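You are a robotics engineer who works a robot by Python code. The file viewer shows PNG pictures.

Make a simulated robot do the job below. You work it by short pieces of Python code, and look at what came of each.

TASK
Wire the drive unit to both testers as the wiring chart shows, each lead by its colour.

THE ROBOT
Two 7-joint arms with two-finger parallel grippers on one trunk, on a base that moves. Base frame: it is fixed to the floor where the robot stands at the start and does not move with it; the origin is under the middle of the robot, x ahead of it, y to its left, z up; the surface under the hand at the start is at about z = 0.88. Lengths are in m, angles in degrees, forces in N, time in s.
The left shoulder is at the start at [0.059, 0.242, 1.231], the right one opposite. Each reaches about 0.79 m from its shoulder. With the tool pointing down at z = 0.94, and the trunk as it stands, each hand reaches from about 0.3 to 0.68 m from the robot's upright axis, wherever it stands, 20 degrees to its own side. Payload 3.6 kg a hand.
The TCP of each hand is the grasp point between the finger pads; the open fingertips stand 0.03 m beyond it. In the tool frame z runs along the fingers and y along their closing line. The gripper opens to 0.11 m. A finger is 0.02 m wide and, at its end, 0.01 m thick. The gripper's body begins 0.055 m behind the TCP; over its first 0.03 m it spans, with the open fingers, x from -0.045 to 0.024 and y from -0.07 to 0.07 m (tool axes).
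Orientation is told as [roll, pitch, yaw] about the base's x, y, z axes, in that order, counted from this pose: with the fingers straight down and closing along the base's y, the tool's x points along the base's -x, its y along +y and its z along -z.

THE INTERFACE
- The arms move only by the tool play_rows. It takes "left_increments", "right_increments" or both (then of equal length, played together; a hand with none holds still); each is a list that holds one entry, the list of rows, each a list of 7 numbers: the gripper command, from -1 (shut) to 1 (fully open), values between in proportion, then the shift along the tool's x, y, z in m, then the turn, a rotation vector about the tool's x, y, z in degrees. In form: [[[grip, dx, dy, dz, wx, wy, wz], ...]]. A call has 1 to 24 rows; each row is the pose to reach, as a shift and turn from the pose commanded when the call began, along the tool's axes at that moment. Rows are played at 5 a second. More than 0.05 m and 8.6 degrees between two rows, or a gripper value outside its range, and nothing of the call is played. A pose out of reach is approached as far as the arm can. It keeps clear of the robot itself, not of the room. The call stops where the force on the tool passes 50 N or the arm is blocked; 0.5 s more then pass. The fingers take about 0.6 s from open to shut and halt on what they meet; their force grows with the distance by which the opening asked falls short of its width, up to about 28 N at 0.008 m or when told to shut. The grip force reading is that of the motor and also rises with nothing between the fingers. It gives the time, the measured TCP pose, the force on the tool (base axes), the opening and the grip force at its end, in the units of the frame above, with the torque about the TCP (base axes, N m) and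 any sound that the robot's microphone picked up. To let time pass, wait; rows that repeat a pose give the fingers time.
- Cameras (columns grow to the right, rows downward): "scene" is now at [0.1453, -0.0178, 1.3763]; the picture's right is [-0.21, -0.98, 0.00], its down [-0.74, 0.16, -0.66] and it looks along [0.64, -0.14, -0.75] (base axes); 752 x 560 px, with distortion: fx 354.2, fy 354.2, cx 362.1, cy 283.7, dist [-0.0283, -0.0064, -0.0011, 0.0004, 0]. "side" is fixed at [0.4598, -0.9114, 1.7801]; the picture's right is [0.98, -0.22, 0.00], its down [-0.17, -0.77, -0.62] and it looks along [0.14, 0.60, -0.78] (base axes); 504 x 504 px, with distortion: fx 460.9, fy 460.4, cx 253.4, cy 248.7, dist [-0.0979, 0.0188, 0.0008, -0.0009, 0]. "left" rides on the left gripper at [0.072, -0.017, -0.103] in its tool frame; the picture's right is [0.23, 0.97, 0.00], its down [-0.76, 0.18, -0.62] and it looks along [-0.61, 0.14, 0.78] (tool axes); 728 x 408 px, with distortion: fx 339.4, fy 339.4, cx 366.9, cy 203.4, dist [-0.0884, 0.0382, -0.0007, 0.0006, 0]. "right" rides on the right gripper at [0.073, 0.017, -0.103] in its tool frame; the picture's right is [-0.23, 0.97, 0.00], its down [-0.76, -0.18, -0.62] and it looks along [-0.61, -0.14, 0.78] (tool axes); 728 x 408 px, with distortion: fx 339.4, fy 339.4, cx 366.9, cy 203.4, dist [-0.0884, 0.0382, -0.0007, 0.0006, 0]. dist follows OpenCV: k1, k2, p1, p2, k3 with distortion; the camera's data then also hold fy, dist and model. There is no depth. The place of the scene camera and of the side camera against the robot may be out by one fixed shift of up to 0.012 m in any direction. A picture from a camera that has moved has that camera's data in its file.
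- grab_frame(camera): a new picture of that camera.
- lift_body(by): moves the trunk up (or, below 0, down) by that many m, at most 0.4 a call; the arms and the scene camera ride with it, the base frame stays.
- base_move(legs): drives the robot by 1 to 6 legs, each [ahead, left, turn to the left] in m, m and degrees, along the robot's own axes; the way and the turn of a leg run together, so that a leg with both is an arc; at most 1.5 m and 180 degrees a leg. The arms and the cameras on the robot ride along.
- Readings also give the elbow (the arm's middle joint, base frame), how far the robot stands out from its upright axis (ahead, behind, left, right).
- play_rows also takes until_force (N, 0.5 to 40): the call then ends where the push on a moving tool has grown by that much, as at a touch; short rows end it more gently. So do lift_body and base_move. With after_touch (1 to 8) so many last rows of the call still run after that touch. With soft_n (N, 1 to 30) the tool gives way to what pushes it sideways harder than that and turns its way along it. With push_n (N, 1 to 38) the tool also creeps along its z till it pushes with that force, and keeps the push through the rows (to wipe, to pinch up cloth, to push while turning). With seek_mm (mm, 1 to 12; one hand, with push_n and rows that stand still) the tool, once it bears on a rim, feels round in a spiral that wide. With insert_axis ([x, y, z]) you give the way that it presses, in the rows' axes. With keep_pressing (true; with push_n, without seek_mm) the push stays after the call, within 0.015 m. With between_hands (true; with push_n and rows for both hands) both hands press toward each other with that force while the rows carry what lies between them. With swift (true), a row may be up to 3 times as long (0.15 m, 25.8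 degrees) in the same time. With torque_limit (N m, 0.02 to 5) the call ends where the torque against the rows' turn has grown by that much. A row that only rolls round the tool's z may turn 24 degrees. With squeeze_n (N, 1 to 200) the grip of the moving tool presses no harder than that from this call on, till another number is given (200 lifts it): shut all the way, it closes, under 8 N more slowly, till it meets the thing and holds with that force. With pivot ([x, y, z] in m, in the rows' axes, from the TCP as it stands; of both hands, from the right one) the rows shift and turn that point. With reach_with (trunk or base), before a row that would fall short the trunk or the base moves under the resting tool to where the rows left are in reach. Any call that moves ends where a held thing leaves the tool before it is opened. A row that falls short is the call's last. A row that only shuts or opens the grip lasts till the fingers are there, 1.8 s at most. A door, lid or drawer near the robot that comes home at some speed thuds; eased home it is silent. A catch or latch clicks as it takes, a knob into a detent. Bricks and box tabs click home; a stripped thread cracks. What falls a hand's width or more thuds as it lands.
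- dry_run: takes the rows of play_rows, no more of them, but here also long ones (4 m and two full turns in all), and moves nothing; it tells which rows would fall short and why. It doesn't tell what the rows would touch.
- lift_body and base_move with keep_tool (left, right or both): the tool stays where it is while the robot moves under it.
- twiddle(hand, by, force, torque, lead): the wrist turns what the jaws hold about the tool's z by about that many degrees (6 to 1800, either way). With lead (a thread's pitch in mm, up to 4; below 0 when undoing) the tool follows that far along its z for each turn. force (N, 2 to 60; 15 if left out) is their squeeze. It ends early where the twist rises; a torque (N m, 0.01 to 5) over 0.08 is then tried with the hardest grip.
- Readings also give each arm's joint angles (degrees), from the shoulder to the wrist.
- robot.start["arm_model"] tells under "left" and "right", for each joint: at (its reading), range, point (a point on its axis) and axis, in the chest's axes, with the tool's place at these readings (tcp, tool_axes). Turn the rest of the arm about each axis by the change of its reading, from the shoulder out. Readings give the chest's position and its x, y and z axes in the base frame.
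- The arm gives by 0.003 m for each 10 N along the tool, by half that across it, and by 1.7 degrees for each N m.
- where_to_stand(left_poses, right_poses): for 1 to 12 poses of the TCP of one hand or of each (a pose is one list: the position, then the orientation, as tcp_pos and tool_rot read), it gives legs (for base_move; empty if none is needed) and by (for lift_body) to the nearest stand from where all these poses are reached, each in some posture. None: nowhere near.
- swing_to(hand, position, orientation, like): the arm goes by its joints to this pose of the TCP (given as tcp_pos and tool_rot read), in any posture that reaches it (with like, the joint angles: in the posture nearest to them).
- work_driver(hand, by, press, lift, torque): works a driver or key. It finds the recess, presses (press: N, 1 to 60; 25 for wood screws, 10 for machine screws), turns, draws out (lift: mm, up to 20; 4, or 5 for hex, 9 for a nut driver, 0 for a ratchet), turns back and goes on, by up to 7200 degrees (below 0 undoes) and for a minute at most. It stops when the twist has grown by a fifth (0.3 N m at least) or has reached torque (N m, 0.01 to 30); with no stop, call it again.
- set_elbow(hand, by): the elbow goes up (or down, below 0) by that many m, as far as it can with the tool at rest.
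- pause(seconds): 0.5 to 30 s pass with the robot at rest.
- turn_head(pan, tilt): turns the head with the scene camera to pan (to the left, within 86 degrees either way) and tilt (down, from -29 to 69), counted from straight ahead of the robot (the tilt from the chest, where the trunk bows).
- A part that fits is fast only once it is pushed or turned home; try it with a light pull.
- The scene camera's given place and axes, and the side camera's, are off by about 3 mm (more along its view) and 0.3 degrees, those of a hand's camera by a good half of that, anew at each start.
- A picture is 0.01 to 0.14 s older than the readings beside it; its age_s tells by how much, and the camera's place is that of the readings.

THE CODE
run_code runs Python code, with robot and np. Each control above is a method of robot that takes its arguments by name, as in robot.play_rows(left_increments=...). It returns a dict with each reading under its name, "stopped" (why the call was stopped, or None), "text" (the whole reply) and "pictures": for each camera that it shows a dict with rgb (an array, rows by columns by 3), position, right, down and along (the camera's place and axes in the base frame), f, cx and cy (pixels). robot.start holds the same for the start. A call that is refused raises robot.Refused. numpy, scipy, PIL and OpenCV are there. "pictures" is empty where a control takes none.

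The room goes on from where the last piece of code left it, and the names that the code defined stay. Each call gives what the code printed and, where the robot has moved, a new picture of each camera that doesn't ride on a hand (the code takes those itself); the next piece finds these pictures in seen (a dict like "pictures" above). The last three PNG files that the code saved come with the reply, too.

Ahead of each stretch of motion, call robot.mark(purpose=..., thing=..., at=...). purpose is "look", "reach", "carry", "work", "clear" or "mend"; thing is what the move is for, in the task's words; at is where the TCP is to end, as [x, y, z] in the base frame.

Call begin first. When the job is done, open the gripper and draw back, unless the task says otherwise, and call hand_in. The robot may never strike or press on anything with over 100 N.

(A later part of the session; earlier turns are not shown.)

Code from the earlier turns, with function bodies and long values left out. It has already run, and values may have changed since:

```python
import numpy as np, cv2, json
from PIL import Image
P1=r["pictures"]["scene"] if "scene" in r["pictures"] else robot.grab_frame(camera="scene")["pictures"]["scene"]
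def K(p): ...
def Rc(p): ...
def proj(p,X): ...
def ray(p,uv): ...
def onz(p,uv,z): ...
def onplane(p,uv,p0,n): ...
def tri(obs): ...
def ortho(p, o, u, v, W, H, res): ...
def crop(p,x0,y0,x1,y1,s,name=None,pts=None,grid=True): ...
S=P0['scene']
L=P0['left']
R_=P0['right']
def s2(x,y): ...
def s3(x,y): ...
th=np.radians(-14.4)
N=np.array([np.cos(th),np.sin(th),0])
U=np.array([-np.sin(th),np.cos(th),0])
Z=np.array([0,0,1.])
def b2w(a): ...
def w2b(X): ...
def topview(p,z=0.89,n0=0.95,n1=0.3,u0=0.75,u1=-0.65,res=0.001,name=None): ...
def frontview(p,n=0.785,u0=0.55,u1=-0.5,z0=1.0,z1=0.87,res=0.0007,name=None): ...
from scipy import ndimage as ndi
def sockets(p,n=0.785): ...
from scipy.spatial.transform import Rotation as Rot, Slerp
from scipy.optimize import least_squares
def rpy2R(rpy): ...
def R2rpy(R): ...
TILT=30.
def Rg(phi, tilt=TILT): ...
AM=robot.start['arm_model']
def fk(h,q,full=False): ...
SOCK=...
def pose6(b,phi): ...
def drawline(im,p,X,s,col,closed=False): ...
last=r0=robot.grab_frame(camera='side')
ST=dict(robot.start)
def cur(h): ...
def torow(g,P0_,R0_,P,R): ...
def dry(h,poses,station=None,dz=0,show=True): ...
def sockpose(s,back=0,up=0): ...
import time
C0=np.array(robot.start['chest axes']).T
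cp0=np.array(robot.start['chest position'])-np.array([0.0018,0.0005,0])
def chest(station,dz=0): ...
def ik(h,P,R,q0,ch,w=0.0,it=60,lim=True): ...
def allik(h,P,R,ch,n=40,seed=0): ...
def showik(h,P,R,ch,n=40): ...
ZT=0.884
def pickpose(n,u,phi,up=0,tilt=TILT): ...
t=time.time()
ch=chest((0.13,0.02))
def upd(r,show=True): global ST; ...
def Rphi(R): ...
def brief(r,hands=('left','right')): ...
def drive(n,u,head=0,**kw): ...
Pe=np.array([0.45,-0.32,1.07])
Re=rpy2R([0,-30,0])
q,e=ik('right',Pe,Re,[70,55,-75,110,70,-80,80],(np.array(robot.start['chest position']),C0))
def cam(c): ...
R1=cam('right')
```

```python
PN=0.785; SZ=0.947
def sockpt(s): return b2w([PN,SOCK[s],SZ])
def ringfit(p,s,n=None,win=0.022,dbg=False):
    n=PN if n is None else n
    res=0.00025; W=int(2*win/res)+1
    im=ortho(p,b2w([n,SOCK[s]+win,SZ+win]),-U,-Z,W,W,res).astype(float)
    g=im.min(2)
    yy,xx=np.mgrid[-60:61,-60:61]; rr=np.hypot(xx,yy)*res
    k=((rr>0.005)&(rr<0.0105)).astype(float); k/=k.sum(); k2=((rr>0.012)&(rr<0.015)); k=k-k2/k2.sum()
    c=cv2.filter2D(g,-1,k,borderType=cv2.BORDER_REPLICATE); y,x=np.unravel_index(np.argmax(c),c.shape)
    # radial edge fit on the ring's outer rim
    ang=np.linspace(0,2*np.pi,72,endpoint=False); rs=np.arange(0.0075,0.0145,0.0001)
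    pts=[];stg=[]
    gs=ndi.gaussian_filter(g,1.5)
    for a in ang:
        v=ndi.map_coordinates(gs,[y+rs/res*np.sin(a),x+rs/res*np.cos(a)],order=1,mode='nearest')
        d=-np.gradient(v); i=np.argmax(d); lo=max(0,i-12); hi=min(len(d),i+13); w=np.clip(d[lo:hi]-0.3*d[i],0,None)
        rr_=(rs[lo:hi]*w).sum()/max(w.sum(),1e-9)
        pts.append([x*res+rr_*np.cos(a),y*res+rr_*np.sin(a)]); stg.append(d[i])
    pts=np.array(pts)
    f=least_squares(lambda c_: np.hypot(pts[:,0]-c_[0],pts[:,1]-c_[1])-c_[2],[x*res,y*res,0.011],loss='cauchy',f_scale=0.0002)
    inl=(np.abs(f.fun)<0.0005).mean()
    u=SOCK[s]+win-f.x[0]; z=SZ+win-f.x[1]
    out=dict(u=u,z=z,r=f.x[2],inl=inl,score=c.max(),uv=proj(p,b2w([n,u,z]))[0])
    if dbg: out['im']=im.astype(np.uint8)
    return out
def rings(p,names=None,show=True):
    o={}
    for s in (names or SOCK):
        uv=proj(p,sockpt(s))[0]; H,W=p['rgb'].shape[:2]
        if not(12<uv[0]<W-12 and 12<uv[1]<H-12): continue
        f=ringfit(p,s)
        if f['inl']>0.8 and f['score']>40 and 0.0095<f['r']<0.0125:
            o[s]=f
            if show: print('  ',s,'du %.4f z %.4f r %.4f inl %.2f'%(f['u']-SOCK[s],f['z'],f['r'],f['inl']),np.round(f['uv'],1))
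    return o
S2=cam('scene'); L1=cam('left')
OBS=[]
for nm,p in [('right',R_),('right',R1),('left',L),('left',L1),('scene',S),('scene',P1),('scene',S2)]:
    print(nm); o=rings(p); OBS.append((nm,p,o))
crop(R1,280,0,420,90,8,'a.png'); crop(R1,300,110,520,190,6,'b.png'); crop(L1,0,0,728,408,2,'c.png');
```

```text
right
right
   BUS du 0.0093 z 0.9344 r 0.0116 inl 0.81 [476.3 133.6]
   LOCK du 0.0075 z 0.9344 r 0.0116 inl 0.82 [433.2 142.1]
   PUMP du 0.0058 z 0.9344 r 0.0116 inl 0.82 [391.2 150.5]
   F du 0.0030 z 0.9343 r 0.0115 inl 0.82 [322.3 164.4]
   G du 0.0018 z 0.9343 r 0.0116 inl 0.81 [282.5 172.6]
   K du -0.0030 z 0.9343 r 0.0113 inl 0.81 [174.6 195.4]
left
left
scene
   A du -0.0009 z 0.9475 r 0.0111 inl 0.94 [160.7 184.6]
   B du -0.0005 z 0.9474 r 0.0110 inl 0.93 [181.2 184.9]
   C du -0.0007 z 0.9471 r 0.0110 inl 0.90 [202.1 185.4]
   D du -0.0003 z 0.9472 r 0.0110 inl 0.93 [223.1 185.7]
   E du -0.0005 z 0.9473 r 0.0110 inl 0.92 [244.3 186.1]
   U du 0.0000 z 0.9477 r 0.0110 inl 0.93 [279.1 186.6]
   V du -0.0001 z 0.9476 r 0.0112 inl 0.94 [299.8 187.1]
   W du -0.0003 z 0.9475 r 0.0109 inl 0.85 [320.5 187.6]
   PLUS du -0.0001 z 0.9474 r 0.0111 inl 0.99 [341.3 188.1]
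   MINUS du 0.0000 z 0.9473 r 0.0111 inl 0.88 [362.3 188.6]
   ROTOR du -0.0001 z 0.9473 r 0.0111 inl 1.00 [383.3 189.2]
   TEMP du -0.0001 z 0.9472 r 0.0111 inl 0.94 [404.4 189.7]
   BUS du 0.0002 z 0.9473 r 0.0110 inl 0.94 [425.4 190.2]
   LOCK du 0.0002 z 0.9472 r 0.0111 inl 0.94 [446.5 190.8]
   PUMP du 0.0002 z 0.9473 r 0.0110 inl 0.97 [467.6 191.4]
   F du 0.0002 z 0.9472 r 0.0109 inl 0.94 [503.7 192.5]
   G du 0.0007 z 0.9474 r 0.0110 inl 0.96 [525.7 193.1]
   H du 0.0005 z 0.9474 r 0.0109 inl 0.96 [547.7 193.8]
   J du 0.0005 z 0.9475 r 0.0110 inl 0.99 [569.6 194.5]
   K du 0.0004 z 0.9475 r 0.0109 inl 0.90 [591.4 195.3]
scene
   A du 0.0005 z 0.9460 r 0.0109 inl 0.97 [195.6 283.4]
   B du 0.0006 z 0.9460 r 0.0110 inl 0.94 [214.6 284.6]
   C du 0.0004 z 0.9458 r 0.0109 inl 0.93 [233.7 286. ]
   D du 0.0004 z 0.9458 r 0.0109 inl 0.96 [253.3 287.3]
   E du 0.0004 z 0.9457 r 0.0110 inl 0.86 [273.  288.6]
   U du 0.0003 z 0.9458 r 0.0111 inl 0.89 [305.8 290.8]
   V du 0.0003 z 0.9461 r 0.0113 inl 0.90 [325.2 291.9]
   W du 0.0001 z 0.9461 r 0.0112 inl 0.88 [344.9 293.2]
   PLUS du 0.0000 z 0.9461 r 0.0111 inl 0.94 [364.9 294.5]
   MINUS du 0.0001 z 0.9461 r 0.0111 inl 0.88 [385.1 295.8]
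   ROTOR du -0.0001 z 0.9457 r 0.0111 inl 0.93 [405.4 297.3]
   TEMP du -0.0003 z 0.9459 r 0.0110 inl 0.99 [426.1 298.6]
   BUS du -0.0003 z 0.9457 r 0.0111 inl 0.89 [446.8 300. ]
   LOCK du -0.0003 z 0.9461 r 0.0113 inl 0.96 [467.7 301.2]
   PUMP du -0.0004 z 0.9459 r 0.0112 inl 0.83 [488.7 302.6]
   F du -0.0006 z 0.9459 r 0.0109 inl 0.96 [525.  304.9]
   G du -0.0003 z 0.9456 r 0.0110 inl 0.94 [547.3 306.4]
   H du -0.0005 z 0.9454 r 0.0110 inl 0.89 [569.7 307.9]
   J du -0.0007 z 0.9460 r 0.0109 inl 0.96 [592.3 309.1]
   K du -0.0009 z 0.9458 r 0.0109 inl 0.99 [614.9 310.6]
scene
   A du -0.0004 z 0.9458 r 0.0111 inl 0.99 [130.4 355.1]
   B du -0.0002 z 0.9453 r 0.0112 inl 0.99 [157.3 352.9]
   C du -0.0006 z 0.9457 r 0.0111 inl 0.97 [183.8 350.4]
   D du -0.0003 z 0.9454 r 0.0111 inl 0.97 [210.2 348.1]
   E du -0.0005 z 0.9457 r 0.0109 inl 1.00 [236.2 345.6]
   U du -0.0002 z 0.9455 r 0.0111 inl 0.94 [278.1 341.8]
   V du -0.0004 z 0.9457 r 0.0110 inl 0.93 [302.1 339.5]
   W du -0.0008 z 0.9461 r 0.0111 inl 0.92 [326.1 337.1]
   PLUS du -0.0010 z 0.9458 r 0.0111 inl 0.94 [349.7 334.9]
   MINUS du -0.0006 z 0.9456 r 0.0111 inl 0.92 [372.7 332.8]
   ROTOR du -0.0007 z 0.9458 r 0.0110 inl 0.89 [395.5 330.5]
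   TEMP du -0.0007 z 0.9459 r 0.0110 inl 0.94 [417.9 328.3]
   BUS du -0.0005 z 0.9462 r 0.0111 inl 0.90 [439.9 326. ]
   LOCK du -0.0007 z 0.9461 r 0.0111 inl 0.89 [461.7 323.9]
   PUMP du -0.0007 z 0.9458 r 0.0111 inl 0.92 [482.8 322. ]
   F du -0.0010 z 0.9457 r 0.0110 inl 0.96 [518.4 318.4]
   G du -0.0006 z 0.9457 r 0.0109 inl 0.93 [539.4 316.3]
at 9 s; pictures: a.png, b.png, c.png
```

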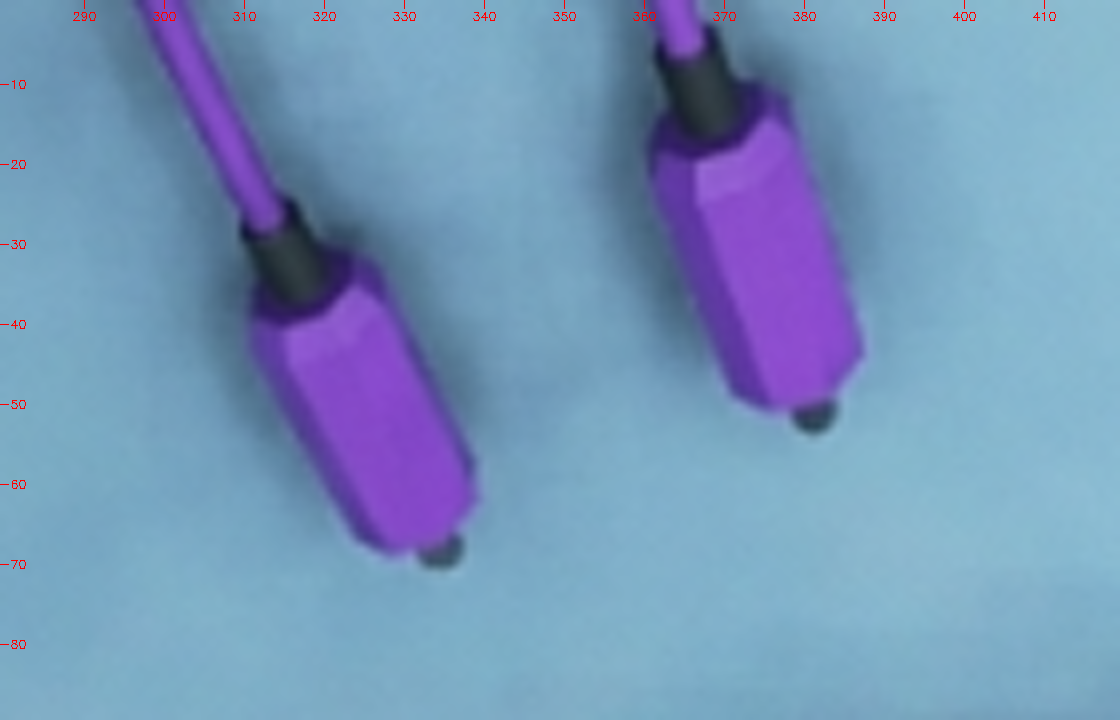

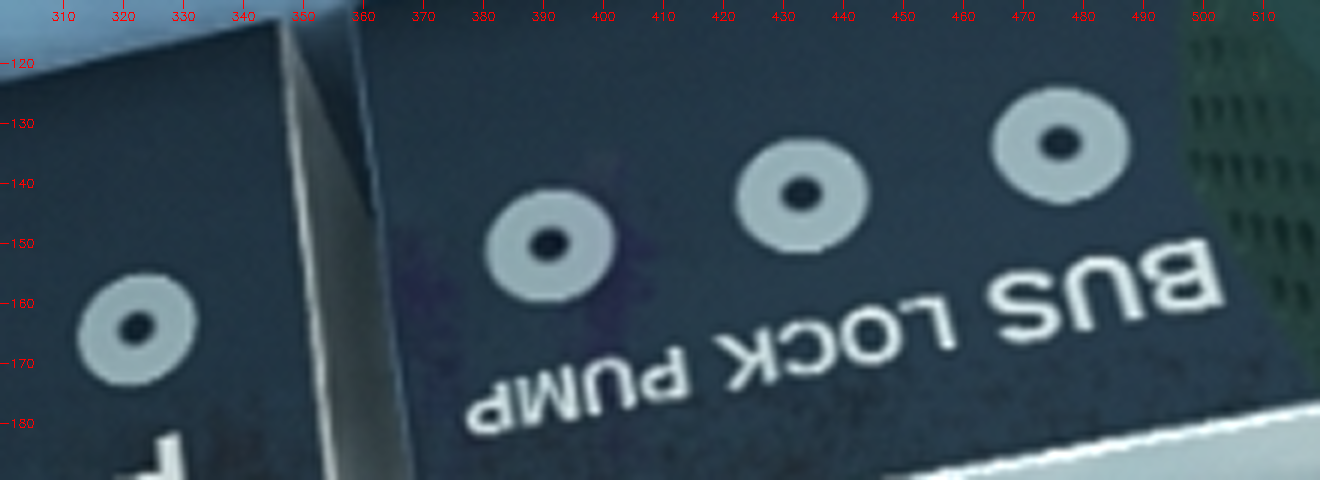

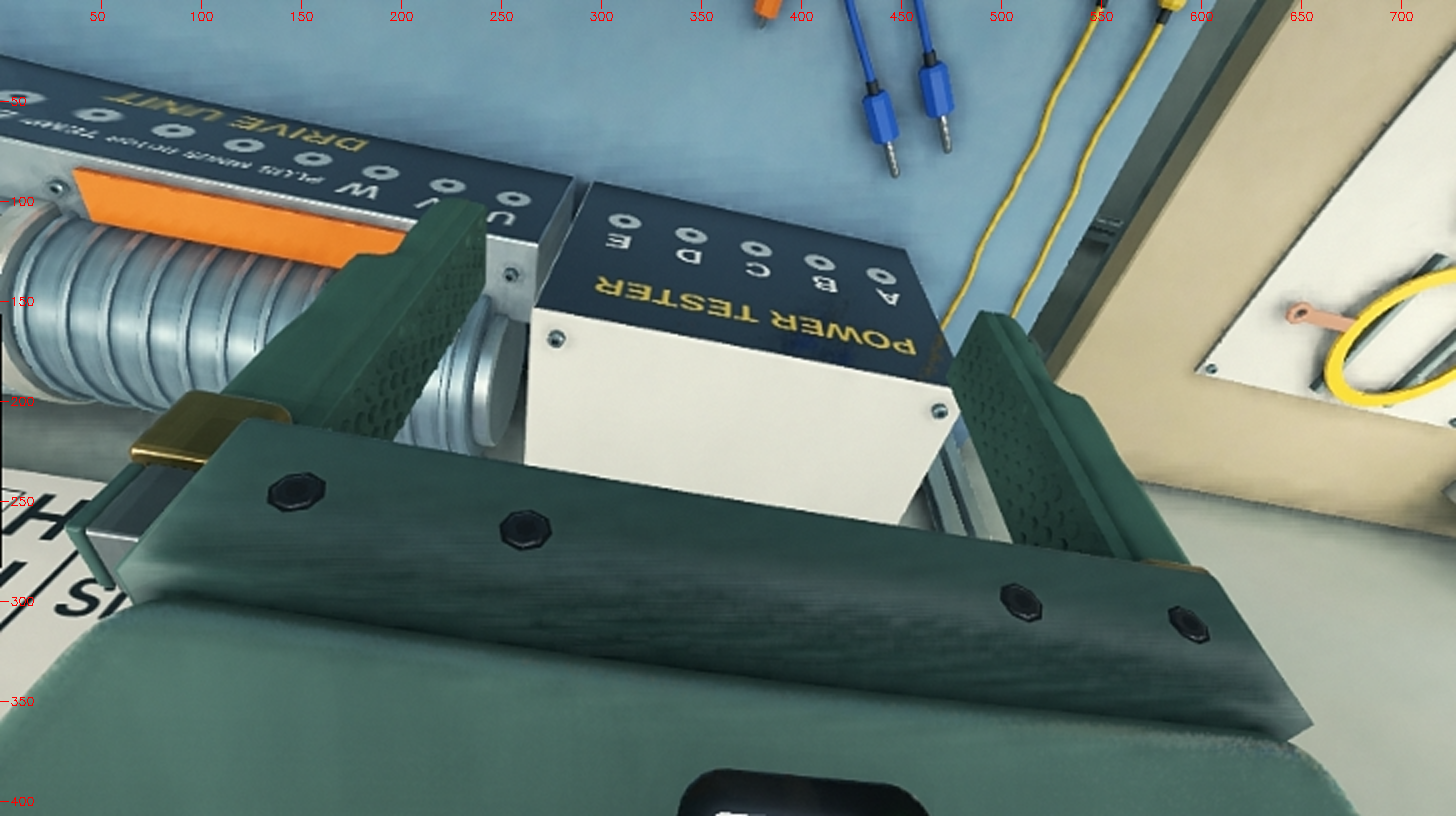

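```python
def blobring(p,uv0,rad):
    # centre of the bright ring near uv0 from its filled outline
    x0,y0=int(round(uv0[0])),int(round(uv0[1])); r=int(rad*2.2)+3; H,W=p['rgb'].shape[:2]
    if x0-r<0 or y0-r<0 or x0+r>=W or y0+r>=H: return None
    s=6; g=cv2.resize(p['rgb'][y0-r:y0+r+1,x0-r:x0+r+1].min(2).astype(np.float32),None,fx=s,fy=s,interpolation=cv2.INTER_CUBIC)
    lo=np.percentile(g,30); hi=np.percentile(g,95); m=ndi.binary_fill_holes(g>(lo+hi)/2); lab,n=ndi.label(m); best=None
    for i in range(1,n+1):
        mm=(lab==i).astype(np.uint8); A=mm.sum()/s/s
        if A<0.25*np.pi*rad*rad or A>1.6*np.pi*rad*rad: continue
        c=max(cv2.findContours(mm,cv2.RETR_EXTERNAL,cv2.CHAIN_APPROX_NONE)[0],key=len)
        if len(c)<10: continue
        (cx,cy),(a,b),_=cv2.fitEllipse(c); q=mm.sum()/(np.pi*(a+1)*(b+1)/4)
        uv=np.array([(cx+.5)/s-.5+x0-r,(cy+.5)/s-.5+y0-r]); d=np.linalg.norm(uv-uv0)
        el=np.zeros_like(mm); cv2.ellipse(el,((cx,cy),(a+1,b+1),_),1,-1); iou=(el&mm).sum()/(el|mm).sum()
        if iou>0.92 and d<rad*1.3 and (best is None or d<best[0]): best=(d,uv)
    return None if best is None else best[1]
def ringobs(p,off=np.zeros(3),names=None):
    o={}
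    for s in (names or SOCK):
        X=sockpt(s)+b2w(off); uv=proj(p,X)[0]
        rad=np.linalg.norm(proj(p,X+U*0.011)[0]-uv)
        if not(2<rad<45): continue
        b=blobring(p,uv,rad)
        if b is not None:
            # correct for the ellipse's centre against the circle's
            a=np.linspace(0,2*np.pi,60,endpoint=False); cc=proj(p,X+0.011*(np.outer(np.cos(a),U)+np.outer(np.sin(a),Z)))
            (cx,cy),_,_=cv2.fitEllipse(cc.astype(np.float32)); o[s]=b-(np.array([cx,cy])-uv)
    return o
off=np.array([-0.012,0.005,-0.005])
OBS=[]
for nm,p in [('right',R_),('right',R1),('left',L),('left',L1)]:
    o=ringobs(p,off); OBS.append((nm,p,o)); print(nm,{k:np.round(v,1).tolist() for k,v in o.items()})
for p in [S,P1,S2]: OBS.append(('scene',p,{k:v['uv'] for k,v in rings(p,show=False).items()}))
def adj(p,d6,shift=np.zeros(3)):
    R=Rc(p); q=dict(p); R2=Rot.from_rotvec(d6[3:]).as_matrix()@R
    q['position']=p['position']+R.T@d6[:3]+shift; q['right'],q['down'],q['along']=R2; return q
NAMES=list(SOCK)
def model(x):
    n0,dy,z0,uc,pd,pt,ga,gs=x[:8]; o={}
    for i,s in enumerate(NAMES):
        u= uc+ga+(2-i)*pt if i<5 else (uc+(9.5-i)*pd if i<15 else uc-gs+(17-i)*pt)
        o[s]=np.array([n0+dy*u,u,z0])
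    return o
def bundle(OBS,extra=None):
    x0=np.r_[0.773,0,0.942,0.028,0.044,0.046,0.367,0.367,np.zeros(21+3*len(OBS))]
    def f(x):
        M=model(x); r=[]
        cal={'left':x[8:14],'right':x[14:20],'scene':x[20:26]}
        for j,(nm,p,o) in enumerate(OBS):
            if not o: continue
            d=cal[nm].copy(); d[3:]+=x[29+3*j:32+3*j]
            q=adj(p,d,x[26:29] if nm=='scene' else np.zeros(3))
            r+=list(((proj(q,b2w([M[s] for s in o]))-np.array(list(o.values())))/0.2).ravel())
        for k,(sp,sr) in zip((8,14,20),((0.0017,0.17),(0.0017,0.17),(0.003,0.3))):
            r+=list(x[k:k+3]/sp)+list(x[k+3:k+6]/np.radians(sr))
        r+=list(x[26:29]/0.007)+list(x[29:]/np.radians(0.08))
        if extra: r+=extra(x)
        return np.array(r)
    s=least_squares(f,x0,loss='soft_l1',x_scale=0.001); cov=np.linalg.inv(s.jac.T@s.jac)
    print('panel',s.x[:8],'\n sd',np.sqrt(np.diag(cov))[:8]); print('L',s.x[8:14],'\nR',s.x[14:20],'\nS',s.x[20:26],w2b(s.x[26:29]),'rms',np.sqrt(np.mean(s.fun**2)))
    return s.x
X=bundle(OBS)
```

```text
right {'LOCK': [338.2, 251.3], 'PUMP': [316.8, 250.8], 'F': [280.3, 249.9], 'G': [258.1, 249.5], 'H': [236.1, 248.9]}
right {'PLUS': [656.7, 98.6], 'MINUS': [609.7, 107.8], 'BUS': [476.3, 133.6], 'LOCK': [433.2, 142.1], 'PUMP': [391.2, 150.4], 'F': [322.3, 164.4], 'G': [282.5, 172.6], 'K': [174.6, 195.4]}
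left {'A': [364.8, 240.5], 'B': [341.5, 231.9], 'C': [317.4, 222.9], 'D': [292.1, 213.4], 'E': [265.9, 203.5], 'PLUS': [136.7, 154.5], 'MINUS': [106.4, 142.9], 'ROTOR': [74.6, 130.9], 'TEMP': [40.3, 118.1]}
left {'A': [440.2, 137.6], 'B': [409.4, 130.8], 'C': [377.7, 124.0], 'D': [345.2, 117.2], 'E': [312.0, 110.2], 'U': [256.5, 98.9], 'V': [223.4, 92.4], 'W': [190.0, 85.8], 'PLUS': [156.1, 79.0], 'MINUS': [121.8, 72.2], 'ROTOR': [86.3, 64.9], 'TEMP': [49.1, 57.0]}
panel [ 0.7766 -0.0024  0.9407  0.0291  0.044   0.046   0.3648  0.365 ] 
 sd [0.0018 0.0019 0.0018 0.0014 0.0001 0.0001 0.0011 0.0011]
L [ 0.0002 -0.0006 -0.0017  0.0004  0.0032  0.0015] 
R [0.0015 0.0002 0.0044 0.0013 0.0011 0.0015] 
S [0.0029 0.0039 0.0012 0.0033 0.0001 0.0014] [-0.0027  0.0084 -0.0021] rms 0.36640055936730886
at 9 s; pictures: none, as the robot has not moved
```

```python
def setmodel(x):
    global SOCK,PN,SZ,SPOS,CAL
    SPOS=model(x); SOCK={s:v[1] for s,v in SPOS.items()}; PN=x[0]; SZ=x[2]
    CAL={'left':(x[8:14],np.zeros(3)),'right':(x[14:20],np.zeros(3)),'scene':(x[20:26],x[26:29])}
setmodel(X); print({k:np.round(v,4).tolist() for k,v in SPOS.items()})
def sockpt(s): return b2w(SPOS[s])
def cal(nm,p):
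    if nm=='side':
        q=dict(p); q['position']=p['position']+b2w([-0.008,0.006,-0.005]); return q
    q=adj(p,*CAL[nm]); q['raw']=p; return q
def cam(c): return cal(c,robot.grab_frame(camera=c)['pictures'][c])
DIM={'sig':dict(L=0.036,r=0.009,ch=0.003,rb=0.004,Lb=0.009,rp=0.0025,Lp=0.009),'pow':dict(L=0.036,r=0.011,ch=0.003,rb=0.005,Lb=0.009,rp=0.003,Lp=0.025)}
def plugframe(phi,pitch=0):
    a=np.radians(phi); b=np.radians(pitch); d=(np.cos(a)*N+np.sin(a)*U)*np.cos(b)+Z*np.sin(b); l=-np.sin(a)*N+np.cos(a)*U
    return d,l,np.cross(d,l)
def plugparts(c,fr,roll,dm):
    d,l,w=fr; a=np.radians(roll+60*np.arange(6)); hexa=np.outer(np.cos(a),l)+np.outer(np.sin(a),w)
    a=np.radians(30*np.arange(12)); cir=np.outer(np.cos(a),l)+np.outer(np.sin(a),w); Lh=dm['L']/2
    body=np.vstack([c+d*Lh+hexa*dm['r'],c-d*(Lh-dm['ch'])+hexa*dm['r'],c-d*Lh+hexa*dm['r']*0.8])
    boot=np.vstack([c-d*Lh+cir*dm['rb'],c-d*(Lh+dm['Lb'])+cir*dm['rb']*0.9])
    pin=np.vstack([c+d*Lh+cir*dm['rp'],c+d*(Lh+dm['Lp']-0.001)+cir*dm['rp'],c+d*(Lh+dm['Lp'])+cir*dm['rp']*0.6])
    return body,boot,pin
from scipy.spatial import ConvexHull
def sdist(uv,G):
    e=ConvexHull(uv).equations; return (G@e[:,:2].T+e[:,2]).max(1)
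def drawplug(c_,p,parts,x0,y0,s):
    body,boot,pin=parts
    f=lambda X:((proj(p,X)-[x0,y0]+.5)*s-.5)
    for X_,col in((body,(255,255,0)),(boot,(0,255,255)),(pin,(255,0,0))):
        uv=f(X_); hl=uv[ConvexHull(uv).vertices]; cv2.polylines(c_,[np.round(hl*8).astype(np.int32).reshape(-1,1,2)],True,col,1,cv2.LINE_AA,3)
def chroma(a):
    a=a.astype(float)+8; return a/a.sum(-1,keepdims=True)
def fgmap(p,uv,rad,color):
    x0,y0=int(max(0,uv[0]-rad)),int(max(0,uv[1]-rad)); H,W=p['rgb'].shape[:2]; x1,y1=int(min(W,uv[0]+rad)),int(min(H,uv[1]+rad))
    im=p['rgb'][y0:y1,x0:x1].astype(float); ch=chroma(im)
    bg=np.array(TAB[p['rgb'].shape[1]]); 
    near=np.linalg.norm(ch-bg,axis=2)<0.04
    if near.mean()>0.1: bg=np.median(ch[near],0)
    ref=chroma(np.array(COL[color])); 
    if color in('white','grey','black'):
        f=((ch-bg)@(ref-bg))/((ref-bg)@(ref-bg))
        if color=='black': f=np.clip(2-im.sum(2)/np.median(im.sum(2)[near])/0.42,0,1)*1.3
        else: f=f*(np.linalg.norm(ch-ref,axis=2)<0.09)*(im.sum(2)>200)
        f=np.clip((f-0.25)/0.5,0,1)
    else:
        v=ref-bg; t=((ch-bg)@v)/(v@v); perp=np.linalg.norm((ch-bg)-t[...,None]*v,axis=2)/np.linalg.norm(v)
        f=np.clip((t-0.15)/0.5,0,1)*(perp<0.35*np.maximum(t,0.6))
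    yy,xx=np.mgrid[y0:y1,x0:x1]
    return f,np.c_[xx.ravel(),yy.ravel()].astype(float),(x0,y0,x1,y1)
TAB={728:chroma(np.array([128,168,194.])),752:chroma(np.array([118,160,186.])),504:chroma(np.array([122,160,194.]))}
COL=dict(purple=(135,70,200),blue=(30,90,200),orange=(230,125,40),red=(205,55,60),yellow=(215,195,50),green=(50,170,85),brown=(135,85,60),black=(35,42,50),grey=(160,170,178),white=(225,232,228))
KIND={c:('sig' if c in('purple','orange','yellow','green','white') else 'pow') for c in COL}
def fitplug(ps,color,g,free=(0,1,3),dims=False,name=None,s=None,show=True):
    # g = [n,u,z,phi,pitch,roll]
    dm=dict(DIM[KIND[color]]); g=np.array(g,float); sc=np.array([.001,.001,.001,3,3,10]); free=list(free); data=[]
    for p in ps:
        c=b2w(g[:3]); uv=proj(p,c)[0]; px=p['f']/np.linalg.norm(c-p['position'])
        f,G,box=fgmap(p,uv,0.05*px,color); data.append((p,f.ravel(),G,box,px))
    def un(x):
        gg=g.copy(); gg[free]+=x[:len(free)]*sc[free]; d=dict(dm)
        if dims: d['L']+=x[-2]*.001; d['r']+=x[-1]*.0005
        return gg,d
    def res(x,soft):
        gg,d=un(x); pr=plugparts(b2w(gg[:3]),plugframe(gg[3],gg[4]),gg[5],d); out=[]
        for p,f,G,box,px in data:
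            sd=sdist(proj(p,pr[0]),G); sb=sdist(proj(p,pr[1]),G); w=max(0.6,soft*px)
            m=1/(1+np.exp(np.clip(sd/w,-30,30))); 
            out.append((m-f)*W_[id(p)])
        return np.concatenate(out)
    x=np.zeros(len(free)+2*dims)
    for soft in(0.003,0.001,0.0003):
        gg,d=un(x); pr=plugparts(b2w(gg[:3]),plugframe(gg[3],gg[4]),gg[5],d); W_={}
        for p,f,G,box,px in data:
            w=(sdist(proj(p,pr[0]),G)<max(2,soft*4*px)).astype(float)
            if soft<0.002: w*=(sdist(proj(p,pr[1]),G)>0.5)
            W_[id(p)]=w
        x=least_squares(res,x,args=(soft,),diff_step=None,max_nfev=25).x
    gg,d=un(x); pr=plugparts(b2w(gg[:3]),plugframe(gg[3],gg[4]),gg[5],d)
    ims=[]
    for p,f,G,box,px in data:
        ss=max(1,int(520/max(box[2]-box[0],box[3]-box[1]))); c_=crop(p,*box,ss,grid=False); drawplug(c_,p,pr,box[0],box[1],ss)
        o=np.zeros((540,540,3),np.uint8); o[:c_.shape[0],:c_.shape[1]]=c_[:540,:540]; ims.append(o)
    im=np.hstack(ims)
    if name: Image.fromarray(im).save(name)
    if show: print(color,np.round(gg,4),{k:round(d[k],4) for k in('L','r')} if dims else '')
    return gg,im
cR1=cal('right',R1); cR0=cal('right',R_); cL0=cal('left',L); cL1=cal('left',L1); cS2=cal('scene',S2)
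g1,i1=fitplug([cR1,cR0],'purple',[0.675,-0.162,0.888,0,0,0],free=(0,1,2,3),dims=True)
g2,i2=fitplug([cR1,cR0],'purple',[0.68,-0.207,0.888,0,0,0],free=(0,1,2,3),dims=True)
Image.fromarray(np.vstack([i1,i2])).save('a.png')
g3,i3=fitplug([cL1,cL0,cS2],'blue',[0.658,0.493,0.889,33,0,0],free=(0,1,2,3),dims=True)
g4,i4=fitplug([cL1,cL0,cS2],'blue',[0.684,0.461,0.889,33,0,0],free=(0,1,2,3),dims=True)
Image.fromarray(np.vstack([i3,i4])).save('b.png')
```

```text
{'A': [0.7754, 0.4858, 0.9407], 'B': [0.7755, 0.4398, 0.9407], 'C': [0.7756, 0.3938, 0.9407], 'D': [0.7757, 0.3479, 0.9407], 'E': [0.7758, 0.3019, 0.9407], 'U': [0.776, 0.227, 0.9407], 'V': [0.7761, 0.183, 0.9407], 'W': [0.7762, 0.139, 0.9407], 'PLUS': [0.7763, 0.095, 0.9407], 'MINUS': [0.7764, 0.0511, 0.9407], 'ROTOR': [0.7765, 0.0071, 0.9407], 'TEMP': [0.7766, -0.0369, 0.9407], 'BUS': [0.7768, -0.0809, 0.9407], 'LOCK': [0.7769, -0.1249, 0.9407], 'PUMP': [0.777, -0.1689, 0.9407], 'F': [0.7771, -0.244, 0.9407], 'G': [0.7773, -0.29, 0.9407], 'H': [0.7774, -0.336, 0.9407], 'J': [0.7775, -0.3819, 0.9407], 'K': [0.7776, -0.4279, 0.9407]}
purple [ 0.6704 -0.161   0.8887  4.7135  0.      0.    ] {'L': np.float64(0.0306), 'r': np.float64(0.008)}
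purple [ 0.6802 -0.2061  0.8857  4.1686  0.      0.    ] {'L': np.float64(0.0299), 'r': np.float64(0.0084)}
blue [ 0.6559  0.4909  0.8881 34.2782  0.      0.    ] {'L': np.float64(0.0321), 'r': np.float64(0.0097)}
blue [ 0.6821  0.4604  0.8882 34.6983  0.      0.    ] {'L': np.float64(0.0324), 'r': np.float64(0.0096)}
at 9 s; pictures: a.png, b.png
```

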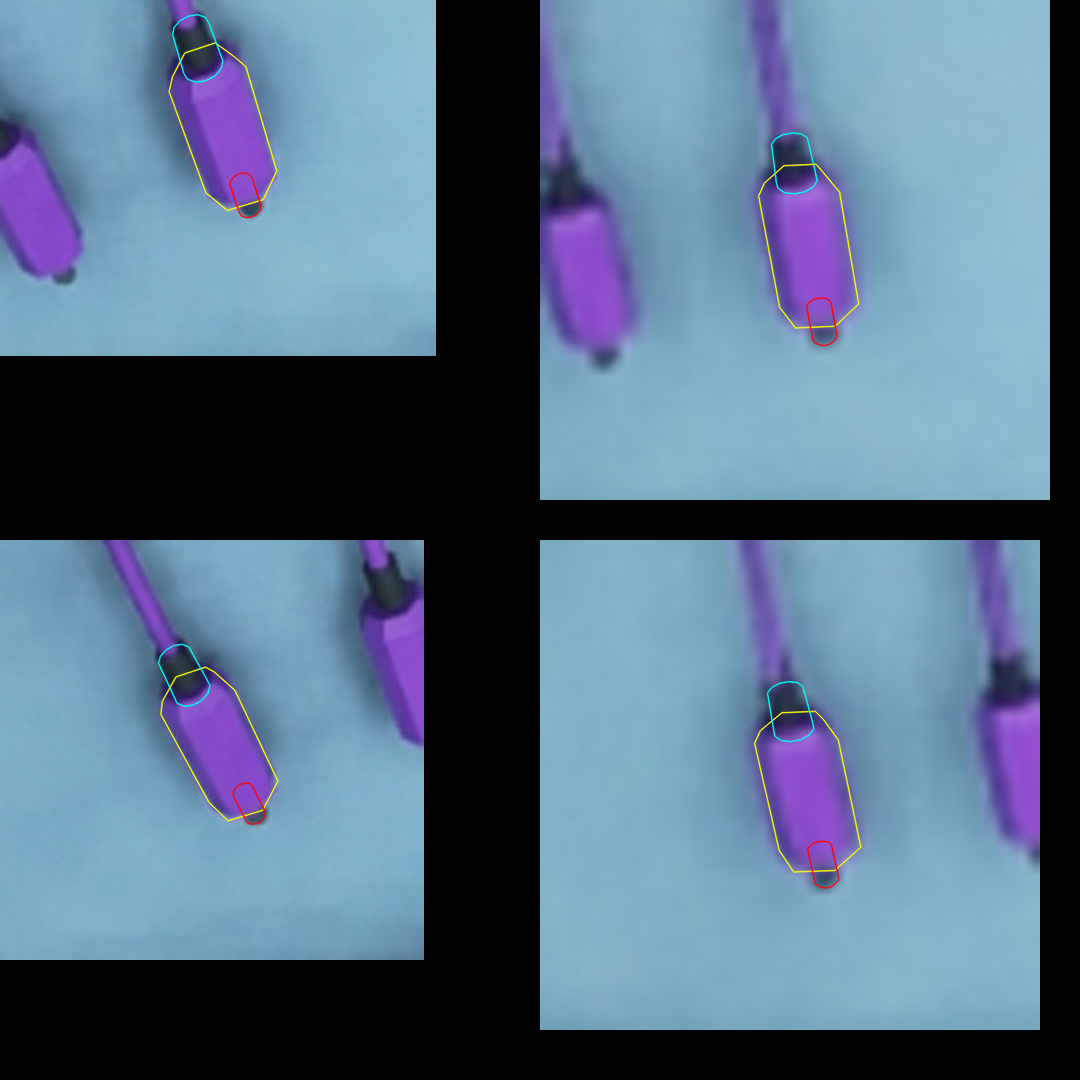

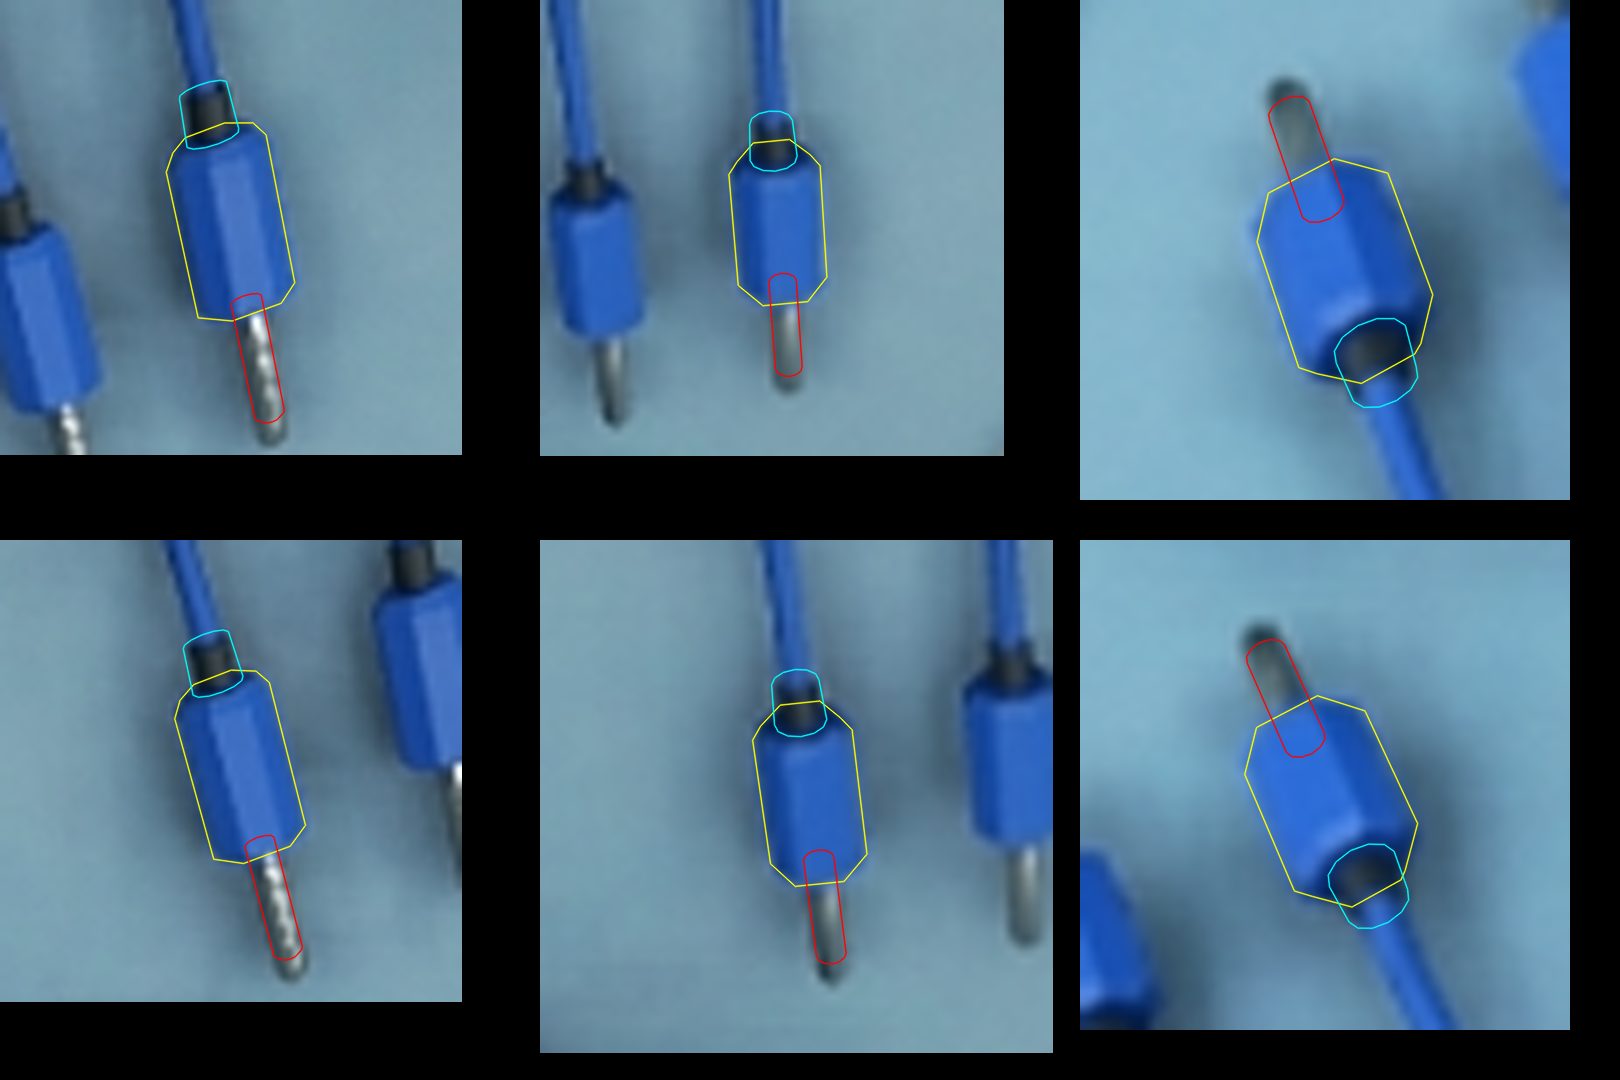

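```python
DIM={'sig':dict(L=0.030,r=0.0076,ch=0.003,rb=0.0035,Lb=0.009,rp=0.002,Lp=0.0095),'pow':dict(L=0.031,r=0.0093,ch=0.003,rb=0.0042,Lb=0.009,rp=0.003,Lp=0.030)}
ZT=0.880
GR={'left':1.0,'right':1.0}
def gval(w): return float(np.clip(w/0.055-1,-1,1))
def path(P0_,R0_,wps,v=0.2,w=36,blend=0.04,nmin=2,vend=None):
    Ps=[P0_]+[np.array(p[0],float) for p in wps]; Rs=[R0_]+[p[1] for p in wps]
    seg=[max(np.linalg.norm(Ps[i+1]-Ps[i])/v,np.degrees(Rot.from_matrix(Rs[i].T@Rs[i+1]).magnitude())/w,1e-4) for i in range(len(wps))]
    T=np.r_[0,np.cumsum(seg)]; sl=Slerp(T,Rot.from_matrix(np.array(Rs)))
    def lin(t): return np.array([np.interp(t,T,[p[k] for p in Ps]) for k in range(3)])
    def at(t):
        for i in range(1,len(T)-1):
            b=min(blend/v,seg[i-1]*0.5,seg[i]*0.5)
            if abs(t-T[i])<b:
                s=(t-T[i]+b)/(2*b); a,c=T[i]-b,T[i]+b
                P=(1-s)**2*lin(a)+2*s*(1-s)*Ps[i]+s*s*lin(c)
                r1=sl([a+s*b])[0]; r2=sl([T[i]+s*b])[0]
                return P,(r1*Rot.from_rotvec((r1.inv()*r2).as_rotvec()*s)).as_matrix()
        return lin(t),sl([min(max(t,0),T[-1])])[0].as_matrix()
    return at,T[-1]
def ease(n):
    w=np.ones(n)
    if n>=4: w[0]=0.5; w[-1]=0.4; w[-2]=0.8
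    return np.cumsum(w)/w.sum()
def plan(h,wps,grip=None,n=None,gspan=(0,0.7),**kw):
    P0_,R0_=cur(h); at,T=path(P0_,R0_,wps,**kw)
    n=n or max(2,int(np.ceil(T/0.2+1.3)))
    s=ease(n); g0=GR[h]; g1=g0 if grip is None else grip
    return [(g0+(g1-g0)*float(np.clip((x-gspan[0])/(gspan[1]-gspan[0]),0,1)),)+at(x*T) for x in s]
def play(pl,check=True,show=True,**kw):
    n=len(list(pl.values())[0]); k=int(np.ceil(n/24)); per=int(np.ceil(n/k)); r=None
    if check and n<=24:
        a={h+'_increments':[[torow(g,*cur(h),P,R) for g,P,R in rows]] for h,rows in pl.items()}
        t=robot.dry_run(**a)['text']
        if 'every row is in reach' not in t: raise RuntimeError(t)
    for i in range(0,n,per):
        a={h+'_increments':[[torow(g,*cur(h),P,R) for g,P,R in rows[i:i+per]]] for h,rows in pl.items()}
        if check and n>24:
            t=robot.dry_run(**a)['text']
            if 'every row is in reach' not in t: raise RuntimeError(t)
        r=upd(robot.play_rows(**a,**kw),False)
        for h,rows in pl.items(): GR[h]=rows[i:i+per][-1][0]
        if r['stopped']: break
    if show: brief(r,list(pl))
    return r
PK=('v','w','blend')
def move(h,wps,grip=None,gspan=(0,0.7),n=None,**kw):
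    pk={k:kw.pop(k) for k in PK if k in kw}
    return play({h:plan(h,wps,grip,n=n,gspan=gspan,**pk)},**kw)
def move2(a,b,**kw):
    n=max(len(plan('left',**a)),len(plan('right',**b)))
    return play({'left':plan('left',n=n,**a),'right':plan('right',n=n,**b)},**kw)
KT=np.array([0.01,0,0.03])
def pickp(g,up=0,back=0,fw=0.006):
    d,l,w=plugframe(g[3]); R=Rg(g[3])
    return b2w([g[0],g[1],ZT+0.001+up])-d*(fw+back)-R@KT,R
def mark(purpose,thing,P): robot.mark(purpose=purpose,thing=thing,at=[round(float(x),4) for x in P])
g1,i1=fitplug([cR1,cR0],'purple',[0.672,-0.161,0.8868,4,0,0])
ps=pickp(g1,up=0.035,back=0.015)
mark('look','leads on the bench',cur('right')[0]); upd(robot.turn_head(pan=0,tilt=56),False)
mark('reach',"purple lead's plug",pickp(g1)[0])
move('right',[ps],grip=gval(0.034))
c=cam('right'); g1,i1=fitplug([c],'purple',g1,name='b.png'); crop(c,0,0,728,408,2,'a.png');
OBS.append(('right',c['raw'],ringobs(c))); print(OBS[-1][2].keys())
```

```text
purple [ 0.6724 -0.1611  0.8868  5.0646  0.      0.    ] 
t 11.8 stopped: None
  right [ 0.6444 -0.1612  0.9473] phi/pitch [ 5.  -0.2] F [-0.3 -0.1 -0.7] w 0.0344 g 0.1 q [ 66  63 -74 111  72 -73  69] el [ 0.33 -0.36  1.16]
  > right joints allow a turn about the tool's z of: [100.0, -240.0]
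purple [ 0.6721 -0.1611  0.8868  5.6917  0.      0.    ] 
dict_keys(['MINUS', 'K'])
at 12 s; pictures: scene, side, b.png, a.png
```

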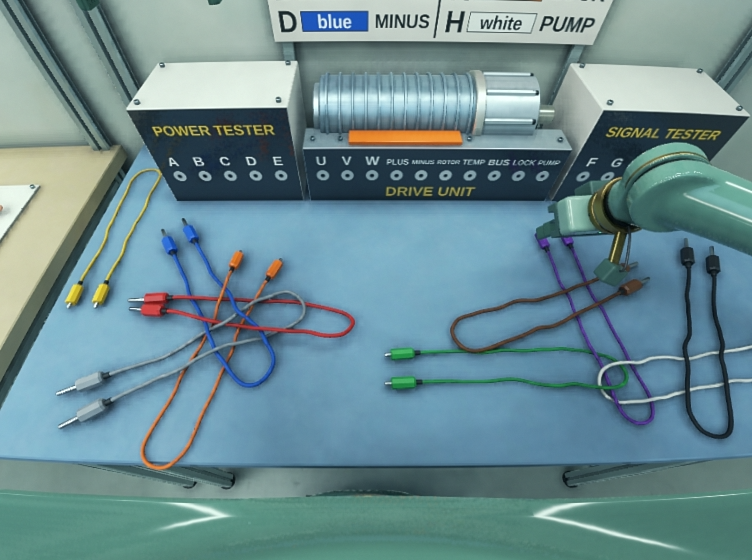

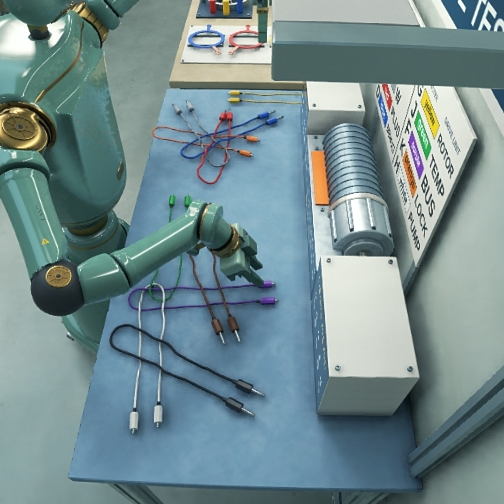

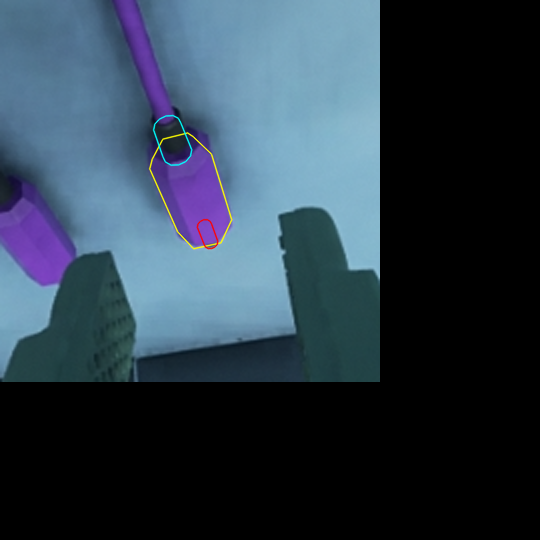

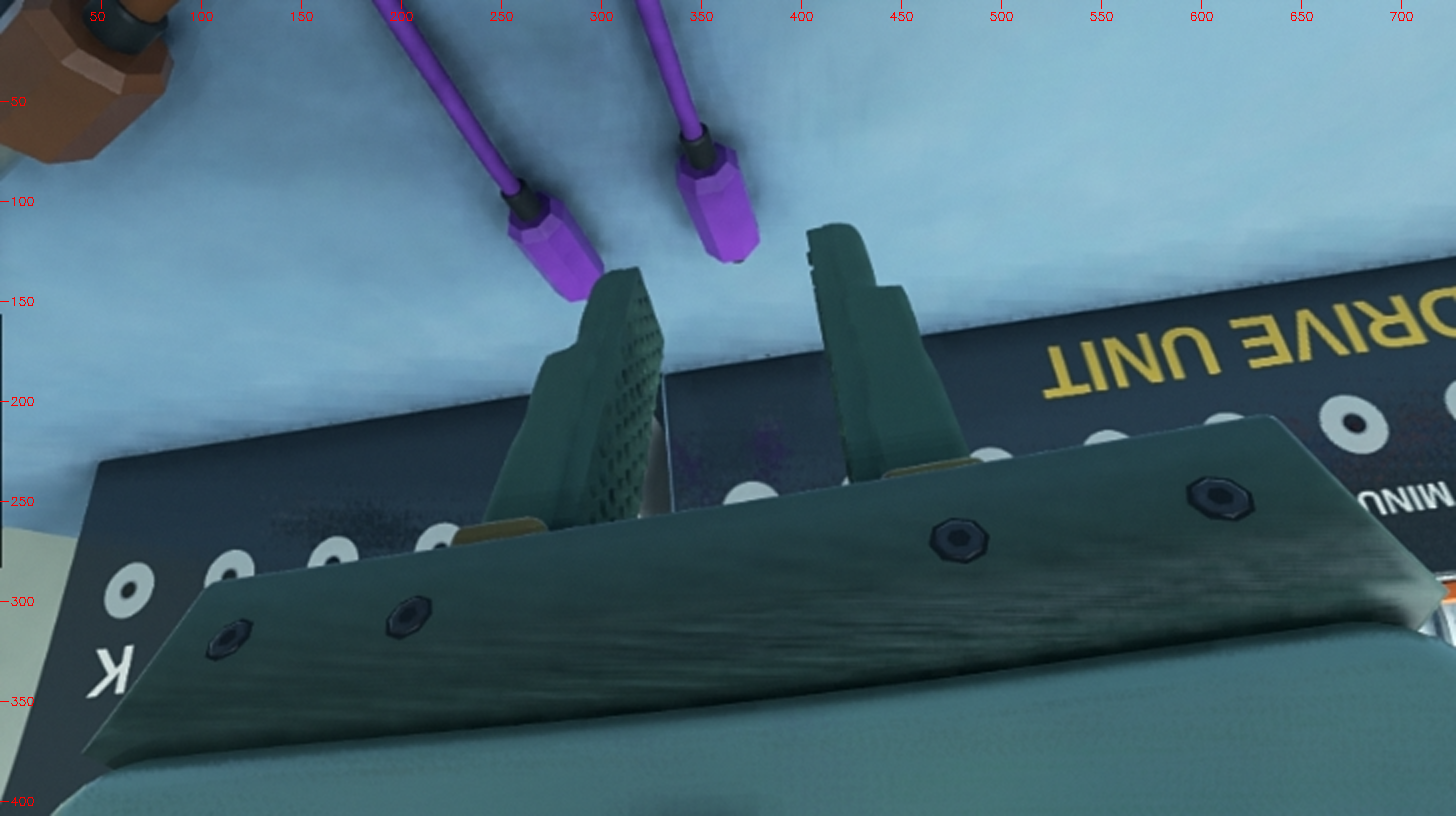

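```python
move('right',[pickp(g1,up=0.015),pickp(g1,up=0.003)],v=0.08,blend=0.01)
r=move('right',[pickp(g1,up=-0.004)],n=7,until_force=1.5)
P,R=cur('right'); print('tip corner z',(P+R@KT)[2])
c=cam('right'); crop(c,250,60,500,260,5,'a.png');
```

```text
t 13.3 stopped: None
  right [ 0.6594 -0.1645  0.915 ] phi/pitch [5.8 0. ] F [-0.1  0.7 -0.5] w 0.0344 g 0.0 q [ 63  60 -75 104  68 -68  64] el [ 0.34 -0.35  1.14]
  > right joints allow a turn about the tool's z of: [110.0, -240.0]
t 15.1 stopped: stopped in row 6 (right hand): the force on the tool changed by as much as was asked; the commanded pose now lies on the row's line, as far along as the tool got
  right [ 0.6598 -0.1616  0.9109] phi/pitch [5.8 0. ] F [ 1.5 -1.   2.3] w 0.0345 g 0.1 q [ 62  60 -75 104  67 -68  65] el [ 0.34 -0.35  1.14]
  > right joints allow a turn about the tool's z of: [110.0, -240.0]
  > stopped in row 6 (right hand): the force on the tool changed by as much as was asked; the commanded pose now lies on the row's line, as far along as the tool got
tip corner z 0.8799192378864669
at 15 s; pictures: scene, side, a.png
```

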